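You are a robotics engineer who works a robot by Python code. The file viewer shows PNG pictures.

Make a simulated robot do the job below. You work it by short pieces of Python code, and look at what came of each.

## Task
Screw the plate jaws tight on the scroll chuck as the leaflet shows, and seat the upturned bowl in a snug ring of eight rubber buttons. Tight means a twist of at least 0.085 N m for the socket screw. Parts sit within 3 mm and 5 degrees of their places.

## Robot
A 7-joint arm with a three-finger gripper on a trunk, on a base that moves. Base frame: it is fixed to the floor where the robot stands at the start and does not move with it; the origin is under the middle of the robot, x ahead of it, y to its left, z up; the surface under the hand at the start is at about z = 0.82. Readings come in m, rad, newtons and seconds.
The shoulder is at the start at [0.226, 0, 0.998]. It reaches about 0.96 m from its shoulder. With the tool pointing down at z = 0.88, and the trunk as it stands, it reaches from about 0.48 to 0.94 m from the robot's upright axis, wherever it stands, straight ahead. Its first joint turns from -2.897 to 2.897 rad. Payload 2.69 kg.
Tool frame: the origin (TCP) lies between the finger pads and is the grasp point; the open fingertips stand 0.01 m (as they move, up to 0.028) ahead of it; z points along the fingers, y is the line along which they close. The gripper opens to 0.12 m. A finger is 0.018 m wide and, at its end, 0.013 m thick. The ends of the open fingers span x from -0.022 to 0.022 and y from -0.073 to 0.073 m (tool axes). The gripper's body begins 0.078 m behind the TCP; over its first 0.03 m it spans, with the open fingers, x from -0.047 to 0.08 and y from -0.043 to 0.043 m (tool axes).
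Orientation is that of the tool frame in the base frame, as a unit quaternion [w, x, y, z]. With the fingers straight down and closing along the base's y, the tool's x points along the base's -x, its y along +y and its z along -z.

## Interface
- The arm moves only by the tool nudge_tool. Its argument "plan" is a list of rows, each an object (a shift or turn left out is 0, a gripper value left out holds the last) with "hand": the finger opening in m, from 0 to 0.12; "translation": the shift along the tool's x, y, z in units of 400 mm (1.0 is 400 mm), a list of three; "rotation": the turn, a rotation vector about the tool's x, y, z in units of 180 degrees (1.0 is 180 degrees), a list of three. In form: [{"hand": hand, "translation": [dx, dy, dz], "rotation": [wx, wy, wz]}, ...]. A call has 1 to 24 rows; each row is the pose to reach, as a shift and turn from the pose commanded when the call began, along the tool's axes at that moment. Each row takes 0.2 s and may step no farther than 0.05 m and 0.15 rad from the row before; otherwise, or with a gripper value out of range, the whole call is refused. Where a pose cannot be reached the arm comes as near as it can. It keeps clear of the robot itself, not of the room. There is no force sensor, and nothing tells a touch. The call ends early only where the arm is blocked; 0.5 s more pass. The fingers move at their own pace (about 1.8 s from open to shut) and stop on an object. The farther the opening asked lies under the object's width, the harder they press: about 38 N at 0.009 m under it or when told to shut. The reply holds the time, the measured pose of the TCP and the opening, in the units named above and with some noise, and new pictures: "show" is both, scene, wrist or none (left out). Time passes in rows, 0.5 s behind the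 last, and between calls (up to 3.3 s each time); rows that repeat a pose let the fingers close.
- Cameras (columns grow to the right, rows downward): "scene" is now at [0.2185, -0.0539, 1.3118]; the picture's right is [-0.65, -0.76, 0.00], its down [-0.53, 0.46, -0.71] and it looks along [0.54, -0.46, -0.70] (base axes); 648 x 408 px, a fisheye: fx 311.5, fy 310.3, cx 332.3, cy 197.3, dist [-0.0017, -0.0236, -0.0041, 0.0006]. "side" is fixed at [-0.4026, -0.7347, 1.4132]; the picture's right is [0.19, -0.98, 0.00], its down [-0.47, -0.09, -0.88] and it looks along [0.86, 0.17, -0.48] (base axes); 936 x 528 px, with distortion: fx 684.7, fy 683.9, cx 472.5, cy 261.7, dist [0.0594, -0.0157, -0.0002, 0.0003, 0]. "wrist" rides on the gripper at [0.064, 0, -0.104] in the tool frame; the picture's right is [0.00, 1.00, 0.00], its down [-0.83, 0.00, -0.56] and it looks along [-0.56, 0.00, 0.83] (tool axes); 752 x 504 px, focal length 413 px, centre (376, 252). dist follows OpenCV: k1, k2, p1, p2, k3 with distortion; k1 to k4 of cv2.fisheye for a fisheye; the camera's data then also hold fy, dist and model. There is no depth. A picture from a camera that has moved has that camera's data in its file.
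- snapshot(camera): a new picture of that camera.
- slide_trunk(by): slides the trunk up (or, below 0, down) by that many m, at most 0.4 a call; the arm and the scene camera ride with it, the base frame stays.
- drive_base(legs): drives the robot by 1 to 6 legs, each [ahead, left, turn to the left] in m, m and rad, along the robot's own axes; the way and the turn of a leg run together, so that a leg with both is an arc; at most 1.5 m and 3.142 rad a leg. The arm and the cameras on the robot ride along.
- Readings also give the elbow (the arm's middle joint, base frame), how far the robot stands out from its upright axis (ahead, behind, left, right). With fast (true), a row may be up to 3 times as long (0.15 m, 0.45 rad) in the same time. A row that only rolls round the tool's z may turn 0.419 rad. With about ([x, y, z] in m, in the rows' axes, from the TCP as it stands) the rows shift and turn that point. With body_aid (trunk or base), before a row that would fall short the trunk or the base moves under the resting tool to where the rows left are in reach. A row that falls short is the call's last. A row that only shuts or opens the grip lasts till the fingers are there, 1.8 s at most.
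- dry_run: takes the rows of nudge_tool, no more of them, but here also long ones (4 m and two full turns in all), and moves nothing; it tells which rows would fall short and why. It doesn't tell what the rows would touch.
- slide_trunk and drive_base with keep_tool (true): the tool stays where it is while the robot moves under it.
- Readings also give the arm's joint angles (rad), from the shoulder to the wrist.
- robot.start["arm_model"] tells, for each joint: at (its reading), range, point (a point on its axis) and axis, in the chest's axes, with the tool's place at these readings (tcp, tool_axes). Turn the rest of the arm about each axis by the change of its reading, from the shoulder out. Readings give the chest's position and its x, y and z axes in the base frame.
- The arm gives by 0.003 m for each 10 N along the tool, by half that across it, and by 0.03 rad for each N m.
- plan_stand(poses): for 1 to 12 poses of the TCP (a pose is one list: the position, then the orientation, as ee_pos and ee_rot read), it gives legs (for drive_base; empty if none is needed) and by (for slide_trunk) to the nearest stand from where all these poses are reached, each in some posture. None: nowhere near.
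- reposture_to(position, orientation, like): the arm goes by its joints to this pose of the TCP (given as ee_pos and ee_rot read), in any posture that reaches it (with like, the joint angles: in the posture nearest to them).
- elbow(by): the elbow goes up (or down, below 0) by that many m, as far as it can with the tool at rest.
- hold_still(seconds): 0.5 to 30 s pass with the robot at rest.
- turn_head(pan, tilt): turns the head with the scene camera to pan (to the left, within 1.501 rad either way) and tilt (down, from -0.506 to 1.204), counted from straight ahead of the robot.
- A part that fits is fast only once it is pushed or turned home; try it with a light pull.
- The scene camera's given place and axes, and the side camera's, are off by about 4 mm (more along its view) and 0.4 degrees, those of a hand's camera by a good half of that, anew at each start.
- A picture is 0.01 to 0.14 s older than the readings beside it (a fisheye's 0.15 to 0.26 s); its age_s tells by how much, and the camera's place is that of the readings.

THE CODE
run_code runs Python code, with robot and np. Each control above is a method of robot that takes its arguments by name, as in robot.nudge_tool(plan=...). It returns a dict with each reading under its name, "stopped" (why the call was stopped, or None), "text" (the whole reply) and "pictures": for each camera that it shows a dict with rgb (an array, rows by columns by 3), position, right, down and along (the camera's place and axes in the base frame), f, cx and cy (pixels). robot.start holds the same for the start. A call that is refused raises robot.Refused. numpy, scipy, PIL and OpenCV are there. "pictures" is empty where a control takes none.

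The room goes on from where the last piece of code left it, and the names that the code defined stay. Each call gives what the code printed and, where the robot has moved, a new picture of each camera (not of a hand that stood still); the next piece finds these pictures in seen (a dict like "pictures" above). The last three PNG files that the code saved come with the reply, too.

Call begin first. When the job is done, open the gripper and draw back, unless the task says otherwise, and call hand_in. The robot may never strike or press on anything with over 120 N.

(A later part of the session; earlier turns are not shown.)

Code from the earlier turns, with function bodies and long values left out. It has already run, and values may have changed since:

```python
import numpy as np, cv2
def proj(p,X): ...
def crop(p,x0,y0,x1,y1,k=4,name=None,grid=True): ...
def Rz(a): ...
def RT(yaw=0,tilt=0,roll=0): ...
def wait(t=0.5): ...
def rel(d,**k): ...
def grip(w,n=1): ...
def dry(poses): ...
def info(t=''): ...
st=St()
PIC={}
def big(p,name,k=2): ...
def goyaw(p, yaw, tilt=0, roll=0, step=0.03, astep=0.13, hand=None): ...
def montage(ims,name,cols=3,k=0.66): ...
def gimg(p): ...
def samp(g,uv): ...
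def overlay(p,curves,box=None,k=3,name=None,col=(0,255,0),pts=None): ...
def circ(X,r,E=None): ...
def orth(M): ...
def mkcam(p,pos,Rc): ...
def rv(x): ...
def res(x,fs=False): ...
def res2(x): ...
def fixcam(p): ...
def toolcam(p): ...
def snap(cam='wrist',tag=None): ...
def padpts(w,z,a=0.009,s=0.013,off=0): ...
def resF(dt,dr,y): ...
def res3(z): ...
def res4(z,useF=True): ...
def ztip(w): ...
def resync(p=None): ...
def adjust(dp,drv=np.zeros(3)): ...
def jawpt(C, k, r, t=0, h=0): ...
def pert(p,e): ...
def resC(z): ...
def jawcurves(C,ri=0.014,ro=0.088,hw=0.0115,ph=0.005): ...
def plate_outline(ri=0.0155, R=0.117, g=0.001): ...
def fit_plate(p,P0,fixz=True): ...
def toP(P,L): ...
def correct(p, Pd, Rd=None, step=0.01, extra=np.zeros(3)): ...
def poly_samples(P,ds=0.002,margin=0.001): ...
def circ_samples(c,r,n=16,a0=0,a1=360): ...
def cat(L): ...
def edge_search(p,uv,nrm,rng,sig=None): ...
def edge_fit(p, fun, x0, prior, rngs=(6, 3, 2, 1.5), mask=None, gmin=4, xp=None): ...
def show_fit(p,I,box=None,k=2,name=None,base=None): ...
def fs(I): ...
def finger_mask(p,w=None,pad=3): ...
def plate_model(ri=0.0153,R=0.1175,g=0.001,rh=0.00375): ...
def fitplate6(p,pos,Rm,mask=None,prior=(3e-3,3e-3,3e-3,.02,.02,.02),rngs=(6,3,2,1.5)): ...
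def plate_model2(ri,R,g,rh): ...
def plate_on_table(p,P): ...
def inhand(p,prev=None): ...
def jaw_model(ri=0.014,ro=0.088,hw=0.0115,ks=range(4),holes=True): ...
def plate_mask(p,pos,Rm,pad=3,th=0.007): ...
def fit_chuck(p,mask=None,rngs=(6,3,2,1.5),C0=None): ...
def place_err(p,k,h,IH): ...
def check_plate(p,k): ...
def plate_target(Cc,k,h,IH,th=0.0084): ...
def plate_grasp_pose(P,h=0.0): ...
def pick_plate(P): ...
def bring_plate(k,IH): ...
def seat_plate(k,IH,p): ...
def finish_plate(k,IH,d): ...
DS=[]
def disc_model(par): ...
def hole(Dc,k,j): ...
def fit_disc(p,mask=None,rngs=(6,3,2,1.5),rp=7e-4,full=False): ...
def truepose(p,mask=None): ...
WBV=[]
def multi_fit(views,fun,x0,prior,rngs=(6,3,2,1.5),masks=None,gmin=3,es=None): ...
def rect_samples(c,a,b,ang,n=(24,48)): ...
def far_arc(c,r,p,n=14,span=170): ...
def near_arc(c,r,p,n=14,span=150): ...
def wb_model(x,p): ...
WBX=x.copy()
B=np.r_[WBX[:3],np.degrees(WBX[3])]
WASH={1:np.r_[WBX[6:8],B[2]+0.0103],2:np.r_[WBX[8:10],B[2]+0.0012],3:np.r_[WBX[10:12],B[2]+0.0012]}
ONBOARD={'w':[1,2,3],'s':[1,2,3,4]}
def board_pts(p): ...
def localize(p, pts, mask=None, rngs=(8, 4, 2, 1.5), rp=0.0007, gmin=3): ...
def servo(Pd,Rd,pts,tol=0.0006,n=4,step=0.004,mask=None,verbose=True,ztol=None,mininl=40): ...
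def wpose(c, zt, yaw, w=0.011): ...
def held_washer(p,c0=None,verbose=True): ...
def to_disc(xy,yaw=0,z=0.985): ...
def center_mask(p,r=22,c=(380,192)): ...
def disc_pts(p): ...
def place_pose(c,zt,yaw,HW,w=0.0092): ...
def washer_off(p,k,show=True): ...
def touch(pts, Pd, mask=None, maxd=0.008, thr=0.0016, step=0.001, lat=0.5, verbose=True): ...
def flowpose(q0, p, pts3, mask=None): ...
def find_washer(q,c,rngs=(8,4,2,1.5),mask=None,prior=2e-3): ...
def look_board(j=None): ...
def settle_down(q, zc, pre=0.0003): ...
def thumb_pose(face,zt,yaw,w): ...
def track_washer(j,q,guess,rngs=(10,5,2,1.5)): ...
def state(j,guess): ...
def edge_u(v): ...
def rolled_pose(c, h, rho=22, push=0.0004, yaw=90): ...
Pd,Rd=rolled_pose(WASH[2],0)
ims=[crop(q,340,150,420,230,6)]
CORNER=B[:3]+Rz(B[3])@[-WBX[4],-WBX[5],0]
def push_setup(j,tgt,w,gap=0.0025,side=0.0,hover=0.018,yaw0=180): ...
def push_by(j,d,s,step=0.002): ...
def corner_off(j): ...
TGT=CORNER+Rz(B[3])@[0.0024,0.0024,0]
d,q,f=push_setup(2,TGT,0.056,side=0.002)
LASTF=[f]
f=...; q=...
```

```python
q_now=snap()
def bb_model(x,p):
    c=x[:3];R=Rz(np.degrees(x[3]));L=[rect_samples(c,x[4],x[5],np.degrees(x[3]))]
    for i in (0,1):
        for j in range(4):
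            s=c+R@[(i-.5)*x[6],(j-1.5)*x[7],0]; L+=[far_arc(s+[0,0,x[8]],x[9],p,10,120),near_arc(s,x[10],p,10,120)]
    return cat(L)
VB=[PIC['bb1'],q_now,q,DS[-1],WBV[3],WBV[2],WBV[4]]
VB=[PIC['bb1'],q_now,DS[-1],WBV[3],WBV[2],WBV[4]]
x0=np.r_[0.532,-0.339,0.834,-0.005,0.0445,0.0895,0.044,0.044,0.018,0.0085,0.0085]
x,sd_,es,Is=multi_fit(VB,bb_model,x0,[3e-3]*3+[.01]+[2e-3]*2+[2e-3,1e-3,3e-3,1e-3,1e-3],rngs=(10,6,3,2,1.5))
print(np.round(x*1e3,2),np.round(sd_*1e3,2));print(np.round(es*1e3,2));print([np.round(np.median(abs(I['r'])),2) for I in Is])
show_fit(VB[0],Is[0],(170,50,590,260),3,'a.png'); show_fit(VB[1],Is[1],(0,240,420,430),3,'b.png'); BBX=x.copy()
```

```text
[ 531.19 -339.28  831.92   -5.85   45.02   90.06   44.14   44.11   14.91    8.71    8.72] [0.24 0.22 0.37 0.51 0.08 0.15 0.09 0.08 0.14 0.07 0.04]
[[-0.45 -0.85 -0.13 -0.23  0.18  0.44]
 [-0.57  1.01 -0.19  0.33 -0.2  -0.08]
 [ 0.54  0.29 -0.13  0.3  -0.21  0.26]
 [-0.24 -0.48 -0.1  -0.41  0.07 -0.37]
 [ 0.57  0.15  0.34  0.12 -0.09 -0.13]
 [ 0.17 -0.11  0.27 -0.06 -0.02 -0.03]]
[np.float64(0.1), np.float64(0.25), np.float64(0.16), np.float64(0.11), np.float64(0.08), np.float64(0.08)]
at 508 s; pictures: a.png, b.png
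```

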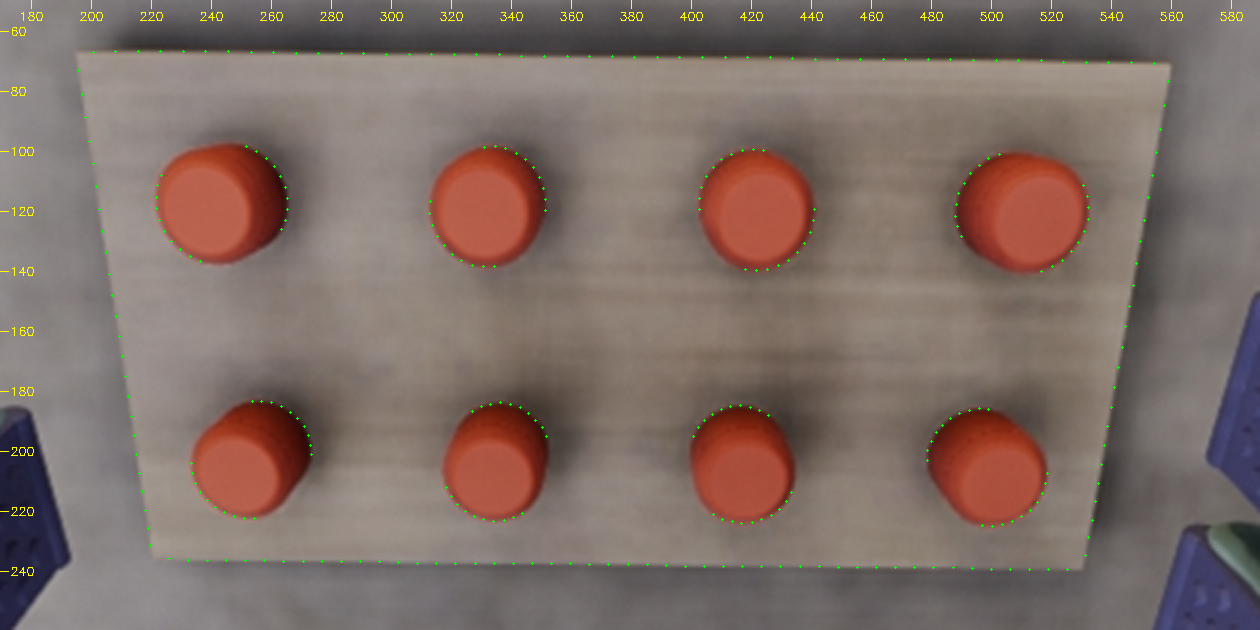

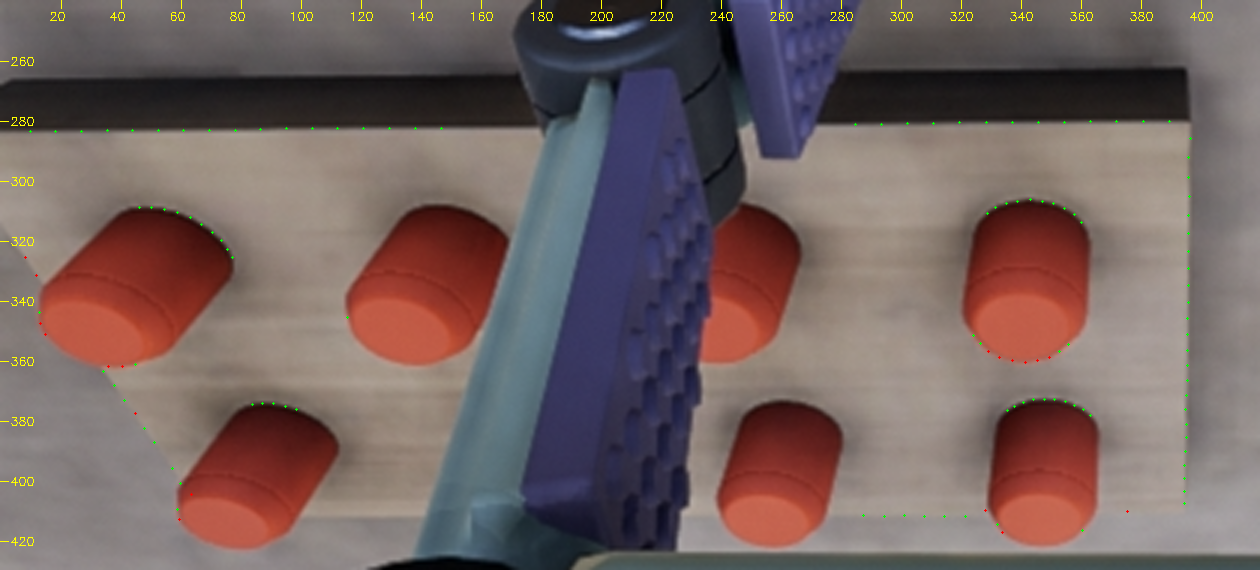

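```python
def both_model(x,p):
    a=np.r_[x[:4],0.045,0.09,x[4:18]]; b=np.r_[x[18:22],0.045,0.09,0.044,0.044,0.0149,0.0087,0.0087]
    A=wb_model(a,p); Bm=bb_model(b,p); return cat([A,Bm])
VV=WBV+[PIC['wv0']][:0]
x0=np.r_[WBX[:4],WBX[6:],BBX[:4]]
pr=np.r_[[2e-3]*3,.005,[1e-3]*6,2e-3,5e-4,5e-4,5e-4,1e-3,1e-5,1e-3,3e-4,[1e-3]*3,.003]; x0[15]=0.044
x,sd_,es,Is=multi_fit(VV,both_model,x0,pr)
print(np.round(x*1e3,2));print(np.round(es*1e3,2));print([np.round(np.median(abs(I['r'])),2) for I in Is])
Bold=B.copy(); WBX=np.r_[x[:4],0.045,0.09,x[4:18]]; BBX=np.r_[x[18:22],0.045,0.09,0.044,0.044,0.0149,0.0087,0.0087]
B=np.r_[WBX[:3],np.degrees(WBX[3])]; BB=np.r_[BBX[:3],np.degrees(BBX[3])]
SCREW={j:B[:3]+Rz(B[3])@[WBX[16],(j-2.5)*WBX[17],0] for j in (1,2,3,4)}
PEG={j:B[:3]+Rz(B[3])@[-0.0222,(j-2.5)*WBX[17],0] for j in (1,2,3,4)}
BUT={(i,j):BB[:3]+Rz(BB[3])@[(i-.5)*0.044,(j-1.5)*0.044,0] for i in (0,1) for j in range(4)}; ONBOARD['b']=list(BUT)
WASH[3]=np.r_[WBX[10:12],B[2]+0.0012]; WASH[2][2]=B[2]+0.0012
CORNER=B[:3]+Rz(B[3])@[-WBX[4],-WBX[5],0]
def board_pts(p):
    L=[rect_samples(B[:3],WBX[4],WBX[5],B[3],(30,60)),rect_samples(BB[:3],0.045,0.09,BB[3])]
    for j in ONBOARD['w']: L+=[circ_samples(WASH[j],WBX[14],20),circ_samples(WASH[j],WBX[15],12)]
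    for j in ONBOARD['s']: L+=[far_arc(SCREW[j]+[0,0,WBX[18]],WBX[19],p),near_arc(SCREW[j],WBX[19],p)]
    for j in ONBOARD['b']: L+=[near_arc(BUT[j],0.0087,p,10,120)]
    return cat(L)
q,f=state(2,WASH[2]); print(fs(q['I']),q['e']*1e3,corner_off(2)); show_fit(q,q['I'],name='a.png')
```

```text
[ 661.47 -339.18  835.77   -4.65  639.16 -405.3   675.73 -378.73  649.86 -320.75    9.6     1.57    5.87    3.39   20.11   44.02    6.45    4.61  531.21
 -338.54  831.76   -4.22]
[[-0.91 -0.75 -0.68 -0.21  0.33 -0.18]
 [-0.09 -0.6  -0.17 -0.14 -0.04 -0.29]
 [ 0.56  0.74  0.48 -0.17 -0.34  0.55]
 [ 0.06  0.05  0.34 -0.75 -0.26  0.16]
 [ 0.24  0.61  0.1   0.59 -0.16 -0.29]]
[np.float64(0.11), np.float64(0.15), np.float64(0.13), np.float64(0.22), np.float64(0.15)]
w 0.0559 face [ 0.6214 -0.3938] tip above board 2.15
washer 2 [ 0.6196 -0.3984  0.837 ] n 45/46 inl 37 med 0.38 sd [0.06 0.08]
n 201/223 inl 179 med 0.20 sd [0.09 0.09 0.1  0.55 0.57 0.38] [-0.7227  1.8809 -0.4238  0.4536 -0.3635  0.4306] [ 3.442  30.5833]
at 508 s; pictures: scene, wrist, side, a.png
```

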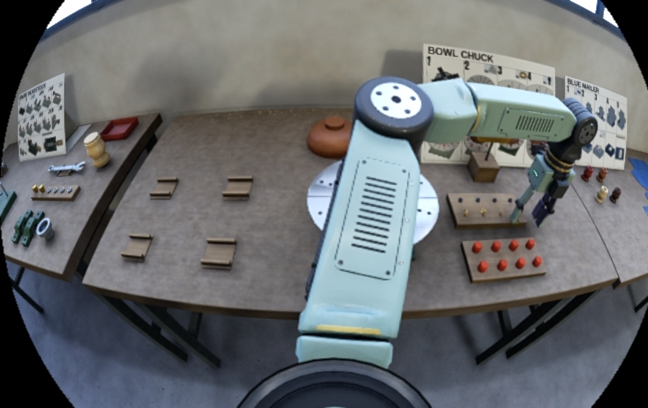

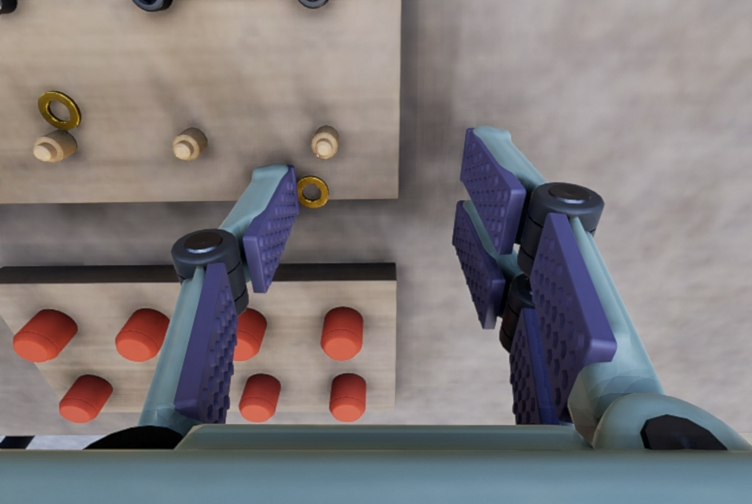

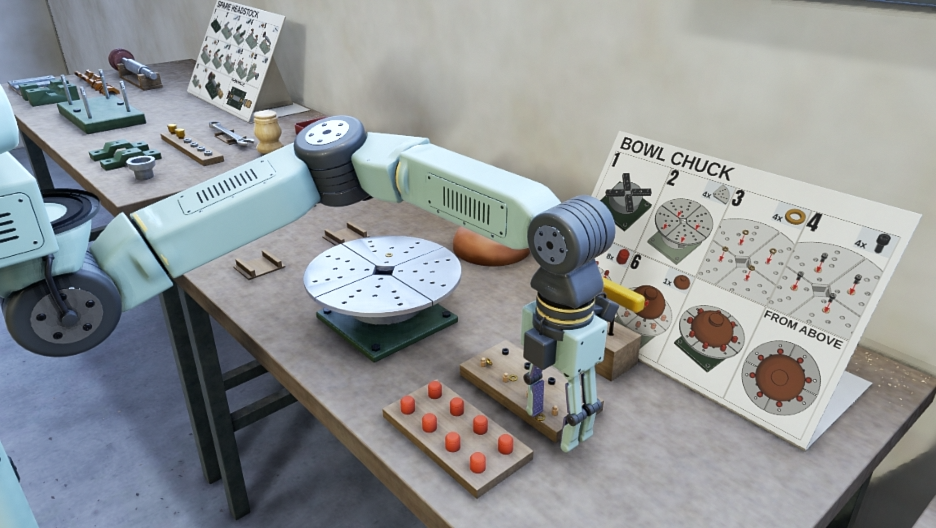

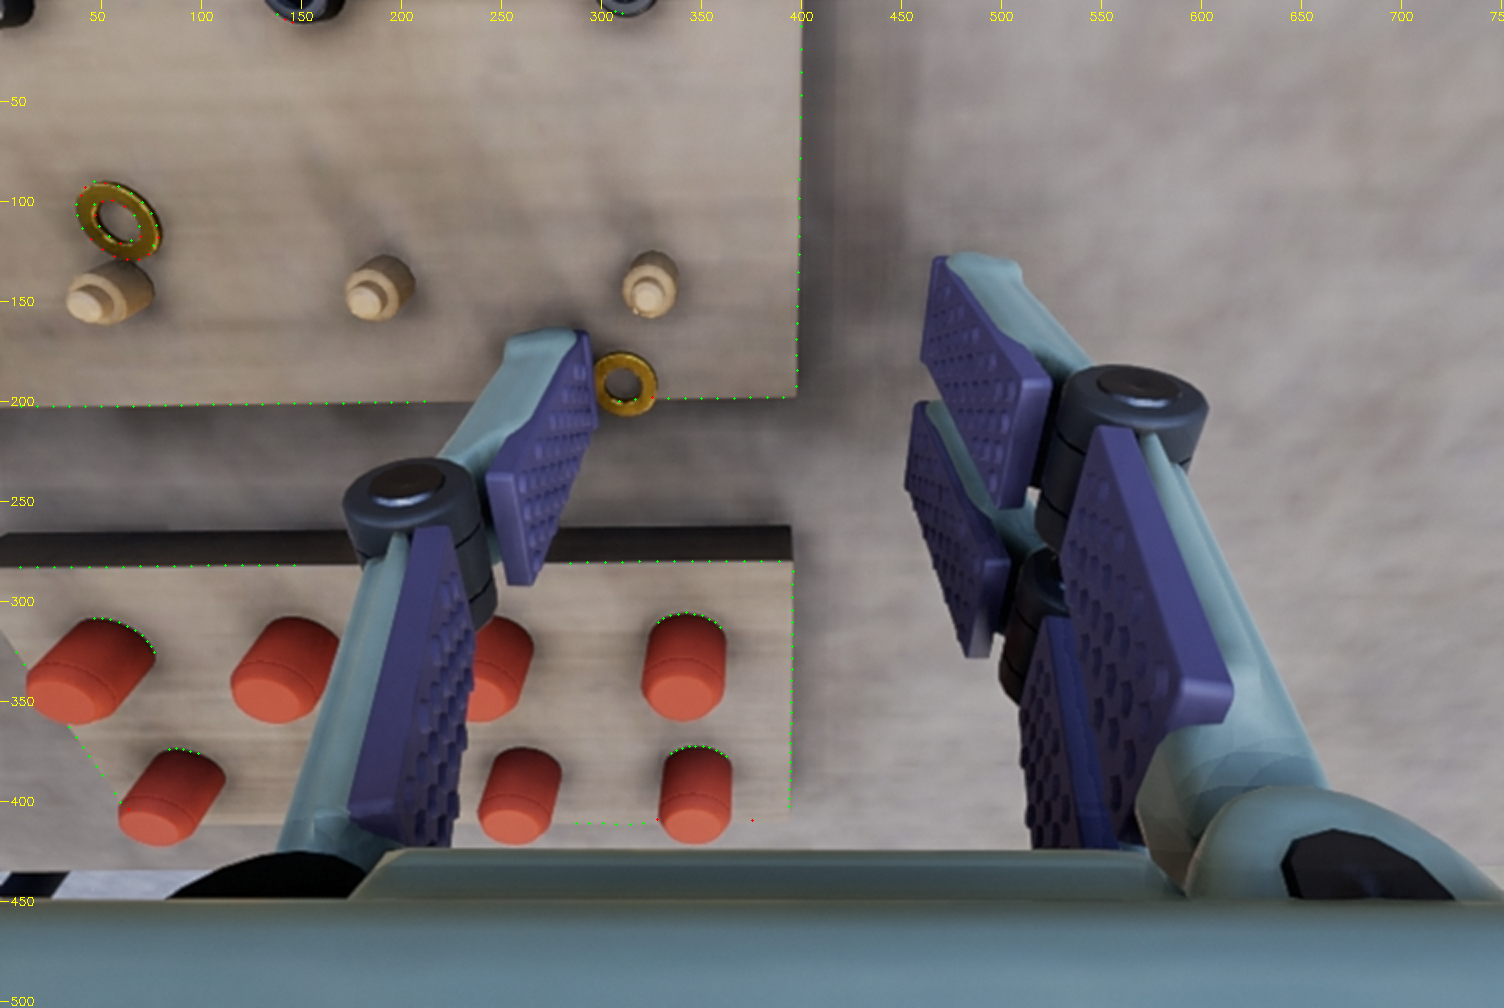

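```python
rel(-d*0.002); rel([0,0,-0.001]); q,f=state(2,WASH[2]); LASTF=[f]
for s in (0.012,0.012):
    q,f=push_by(2,d,s); print(corner_off(2))
    if np.linalg.norm((WASH[2]-f)[:2]@d[:2])<0.0042 or corner_off(2)[0]<2.0: break
crop(q,250,130,410,250,7,'a.png')
```

```text
w 0.0559 face [ 0.6217 -0.3929] tip above board 2.05
washer 2 [ 0.62   -0.4008  0.837 ] n 31/52 inl 20 med 0.49 sd [0.1  0.09]
w 0.0559 face [ 0.62   -0.4034] tip above board 1.91
washer 2 [ 0.6188 -0.4103  0.837 ] n 29/52 inl 16 med 0.68 sd [0.1  0.09]
[ 3.442  30.5833]
w 0.0567 face [ 0.6207 -0.415 ] tip above board 2.20
washer 2 [ 0.6189 -0.4197  0.837 ] n 46/46 inl 38 med 0.30 sd [0.06 0.07]
[2.782  9.2937]
at 514 s; pictures: scene, wrist, side, a.png
```

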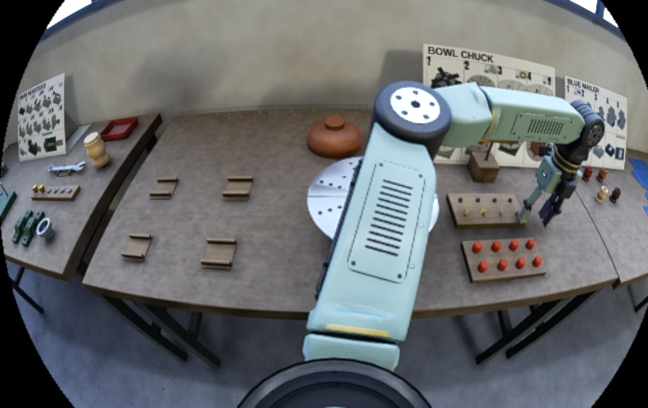

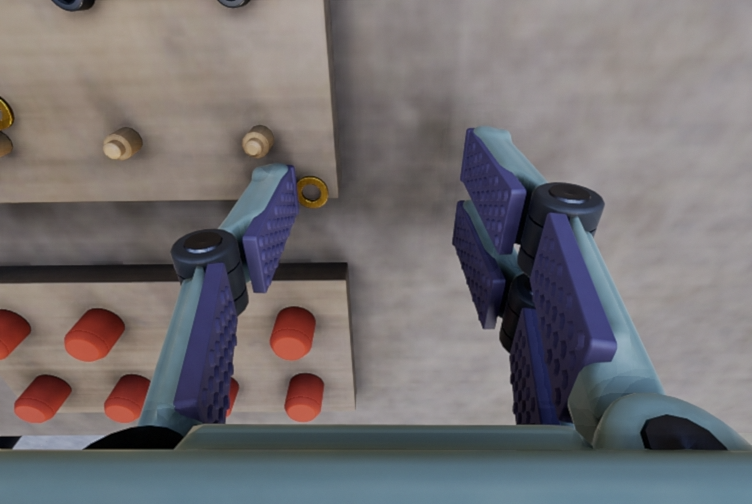

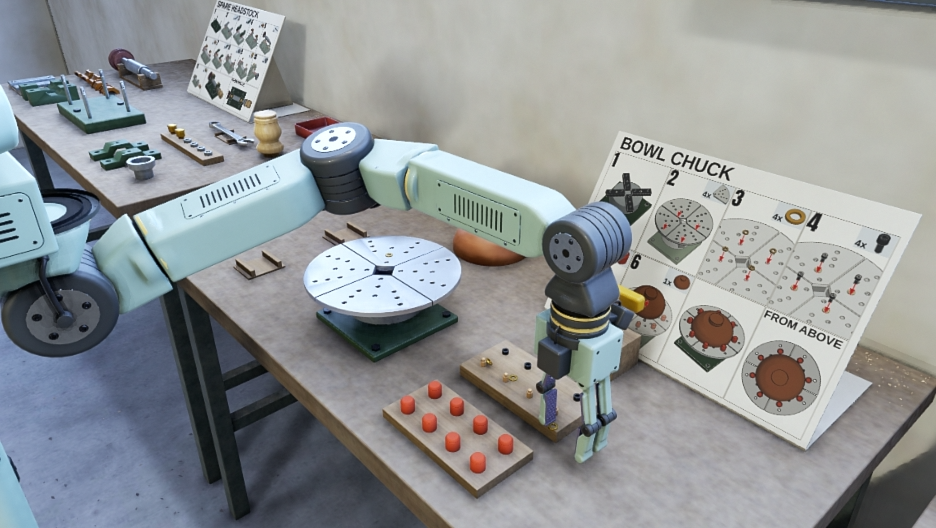

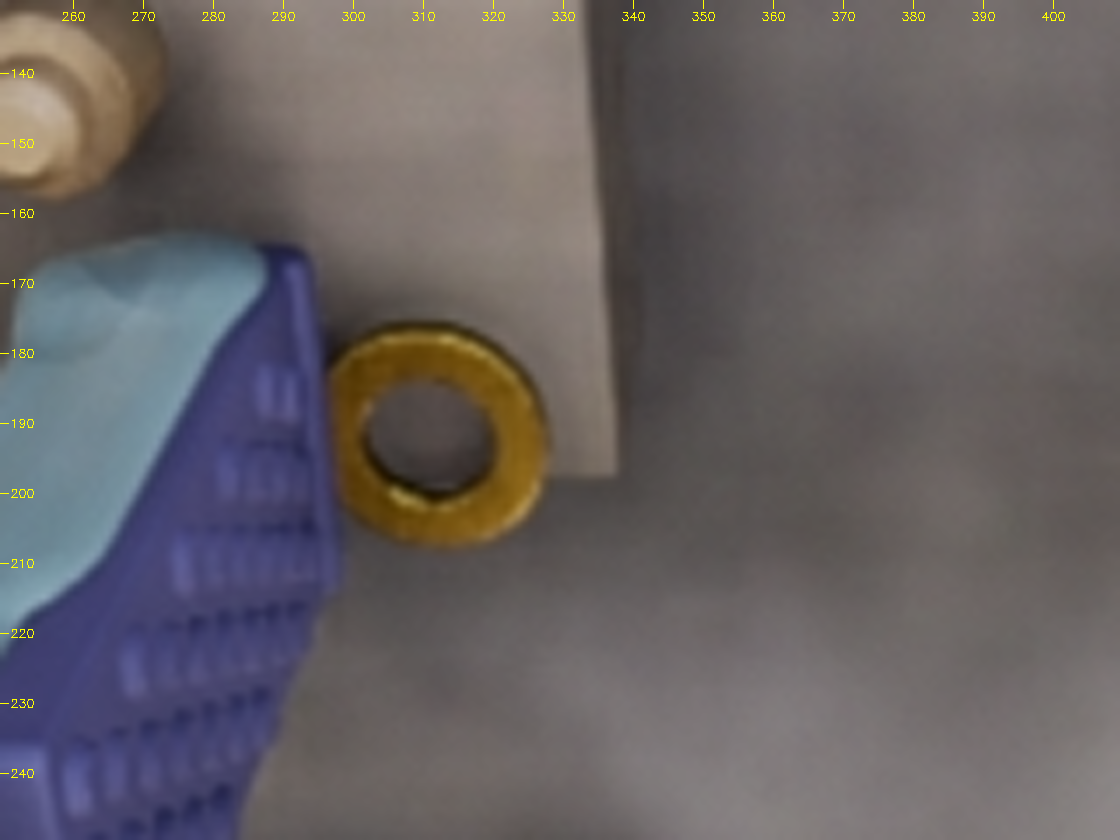

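```python
def track_washer(j,q,guess,rngs=(4,2,1.5)):
    g=np.r_[guess[:2],B[2]+0.0013]; im=q['rgb'].astype(np.float32)+8; sat=np.log(im[...,0]+im[...,1])-np.log(2*im[...,2])
    a=np.linspace(0,2*np.pi,24,endpoint=False); D_=np.c_[np.cos(a),np.sin(a),0*a]; s=np.arange(-0.008,0.0081,0.0004); G=np.stack(np.meshgrid(s,s,[0]),-1).reshape(-1,3)
    def ring(r): return samp(sat,proj(q,(g+G[:,None]+r*D_[None]).reshape(-1,3))).reshape(len(G),-1).mean(1)
    g=g+G[np.argmax(ring(0.004)+ring(0.0052)-ring(0.002)-ring(0.0068))]
    c,I=find_washer(q,g,rngs,mask=finger_mask(q,pad=0),prior=7e-4); print('washer',j,c,fs(I))
    WASH[j]=c if I['inl']>15 else g
    return WASH[j]
for i in range(7):
    rem=corner_off(2)[1]-2.7
    if rem<0.7: break
    q,f=push_by(2,d,0.003 if rem>5 else 0.001,step=0.001); print(corner_off(2))
crop(q,250,130,410,250,7,'a.png')
```

```text
w 0.0559 face [ 0.6207 -0.4179] tip above board 1.98
washer 2 [ 0.6191 -0.4224  0.8371] n 45/45 inl 39 med 0.22 sd [0.06 0.07]
[3.005  6.5542]
w 0.0561 face [ 0.6206 -0.419 ] tip above board 2.01
washer 2 [ 0.619  -0.4236  0.8371] n 45/45 inl 39 med 0.26 sd [0.06 0.07]
[2.9474 5.3999]
w 0.0562 face [ 0.6198 -0.4203] tip above board 1.98
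washer 2 [ 0.6182 -0.425   0.8371] n 46/46 inl 41 med 0.25 sd [0.06 0.06]
[2.1795 4.0253]
w 0.0565 face [ 0.6198 -0.4204] tip above board 1.87
washer 2 [ 0.6182 -0.425   0.8371] n 46/46 inl 38 med 0.27 sd [0.06 0.06]
[2.1201 3.9471]
w 0.0565 face [ 0.6197 -0.4214] tip above board 1.76
washer 2 [ 0.6181 -0.4261  0.8371] n 46/46 inl 41 med 0.28 sd [0.06 0.06]
[2.0584 2.9071]
at 520 s; pictures: scene, wrist, side, a.png
```

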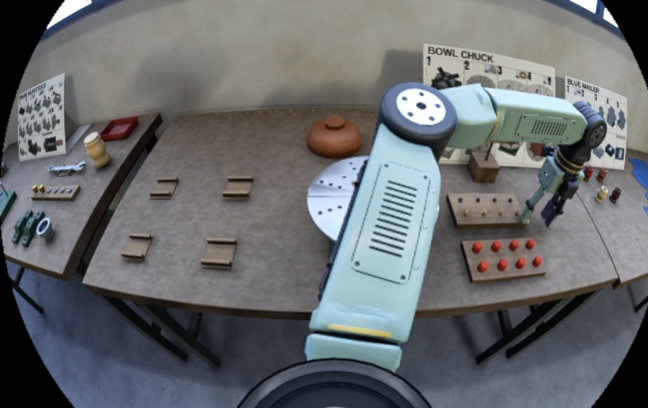

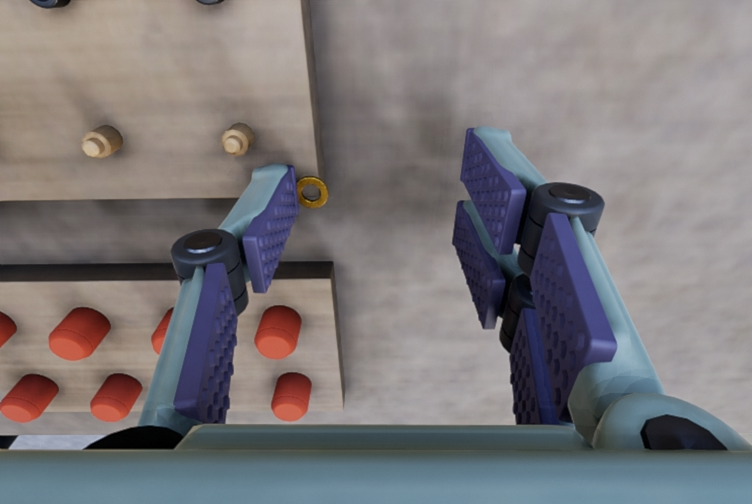

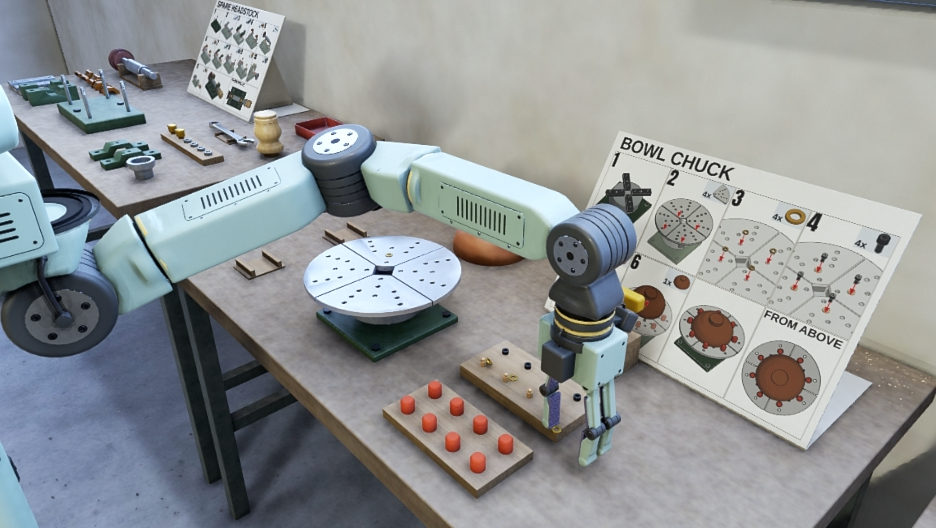

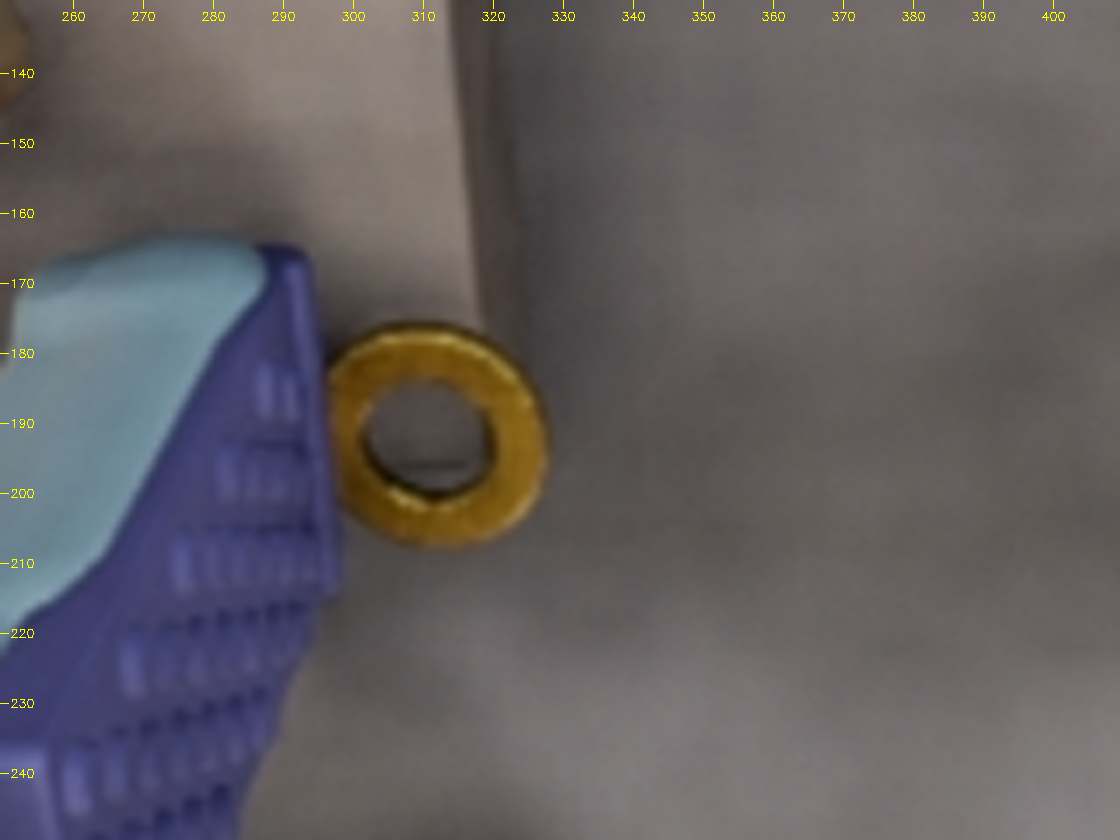

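```python
rel(-d*0.004,step=0.001); q,f=state(2,WASH[2]); print(corner_off(2)); a=crop(q,280,150,380,230,7)
rel([0,0,0.02],step=0.003); q,f=state(2,WASH[2]); print(corner_off(2)); u=proj(q,WASH[2]); b=crop(q,u[0]-50,u[1]-40,u[0]+50,u[1]+40,7)
montage([a,b],'a.png',2,1)
```

```text
w 0.0565 face [ 0.6199 -0.4176] tip above board 0.71
washer 2 [ 0.6182 -0.4261  0.8371] n 50/52 inl 43 med 0.21 sd [0.05 0.06]
[2.1853 2.8498]
w 0.0559 face [ 0.6197 -0.4193] tip above board 17.39
washer 2 [ 0.6179 -0.4257  0.8371] n 52/52 inl 50 med 0.20 sd [0.05 0.06]
[1.8382 3.3004]
at 524 s; pictures: scene, wrist, side, a.png
```

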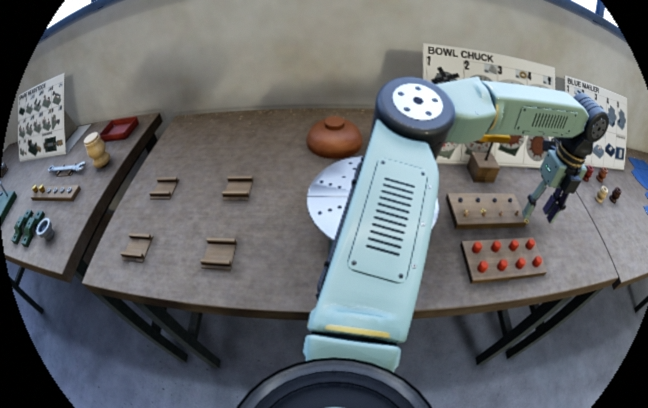

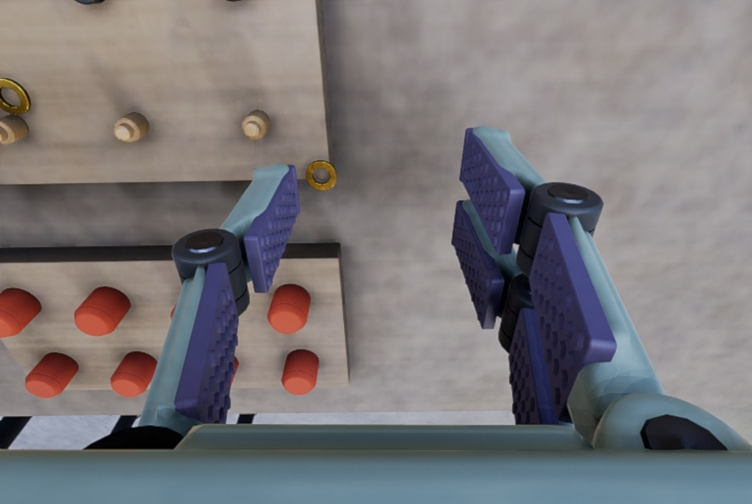

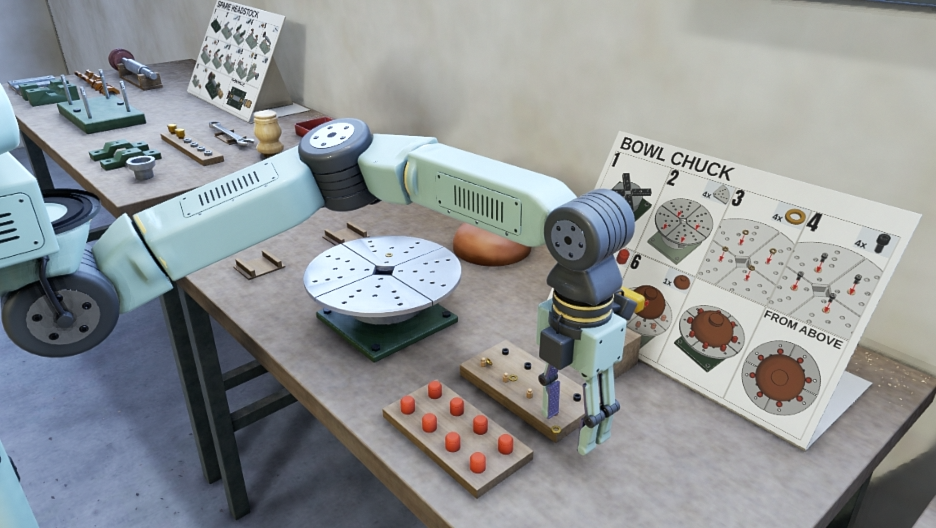

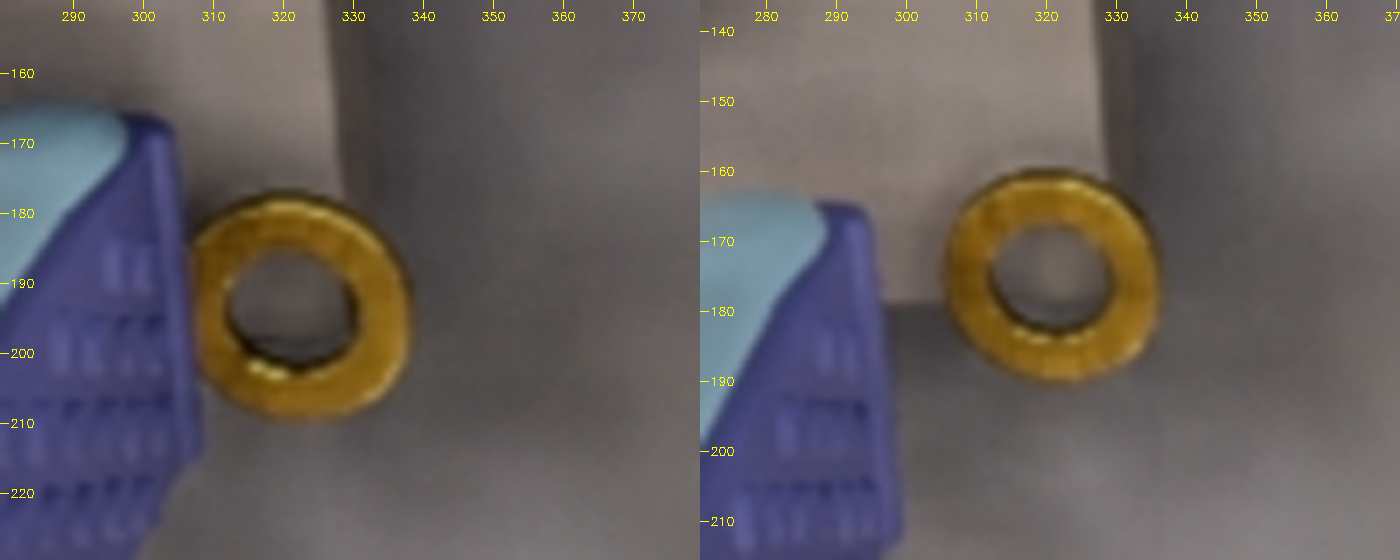

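```python
def corner_pose(c,h=0.0,psi=25):
    R=RT(225,-psi); return np.array([c[0],c[1],B[2]+0.0008+h])-R@[-0.0062,0.0,0.02535],R
Pd,Rd=corner_pose(WASH[2],0.02); print(dry([(Pd,Rd),corner_pose(WASH[2],0)]))
rel([0,0,0.01]); goyaw(Pd+[0,0,0.01],225,-25,0,step=0.008,astep=0.1,hand=0.019); grip(0.019); info()
q,e=servo(Pd,Rd,board_pts,tol=0.001,ztol=0.002); track_washer(2,q,WASH[2]); print(corner_off(2))
Pd,Rd=corner_pose(WASH[2],0.009); q,e=servo(Pd,Rd,board_pts,tol=0.0006,ztol=0.001); track_washer(2,q,WASH[2]); print(corner_off(2))
show_fit(q,q['I'],name='a.png'); crop(snap('side'),490,360,620,470,8,'b.png')
```

```text
every row is in reach
 p [ 0.6148 -0.4293  0.893 ] err(mm) [ 0.52 -0.    0.84] yaw -135.11 z [ 0.298   0.2974 -0.9071] rerr [-0.06  0.09 -0.11] w 0.019 q [ 0.335  1.977  1.794  1.365  1.419  1.775 -2.389]
  servo need [  0.25   0.19 -10.36] [0.09 0.03 0.15] inl 190 / 193 e [-0.8  0.1  0.6]
  servo need [ 0.26 -0.76 -0.4 ] [ 0.12 -0.03  0.14] inl 175 / 179 e [ 0.7  1.  -0.3]
washer 2 [ 0.6182 -0.4258  0.8371] n 52/52 inl 52 med 0.22 sd [0.06 0.05]
[2.1499 3.201 ]
  servo need [  0.57  -0.84 -11.57] [ 0.12 -0.02  0.14] inl 177 / 181 e [ 0.6  1.  -0.2]
  servo need [0.44 0.14 0.86] [0.09 0.01 0.14] inl 155 / 159 e [ 0.2 -0.7 -1. ]
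washer 2 [ 0.6182 -0.4258  0.8371] n 52/52 inl 50 med 0.29 sd [0.06 0.05]
[2.1747 3.2064]
at 531 s; pictures: scene, wrist, side, a.png, b.png
```

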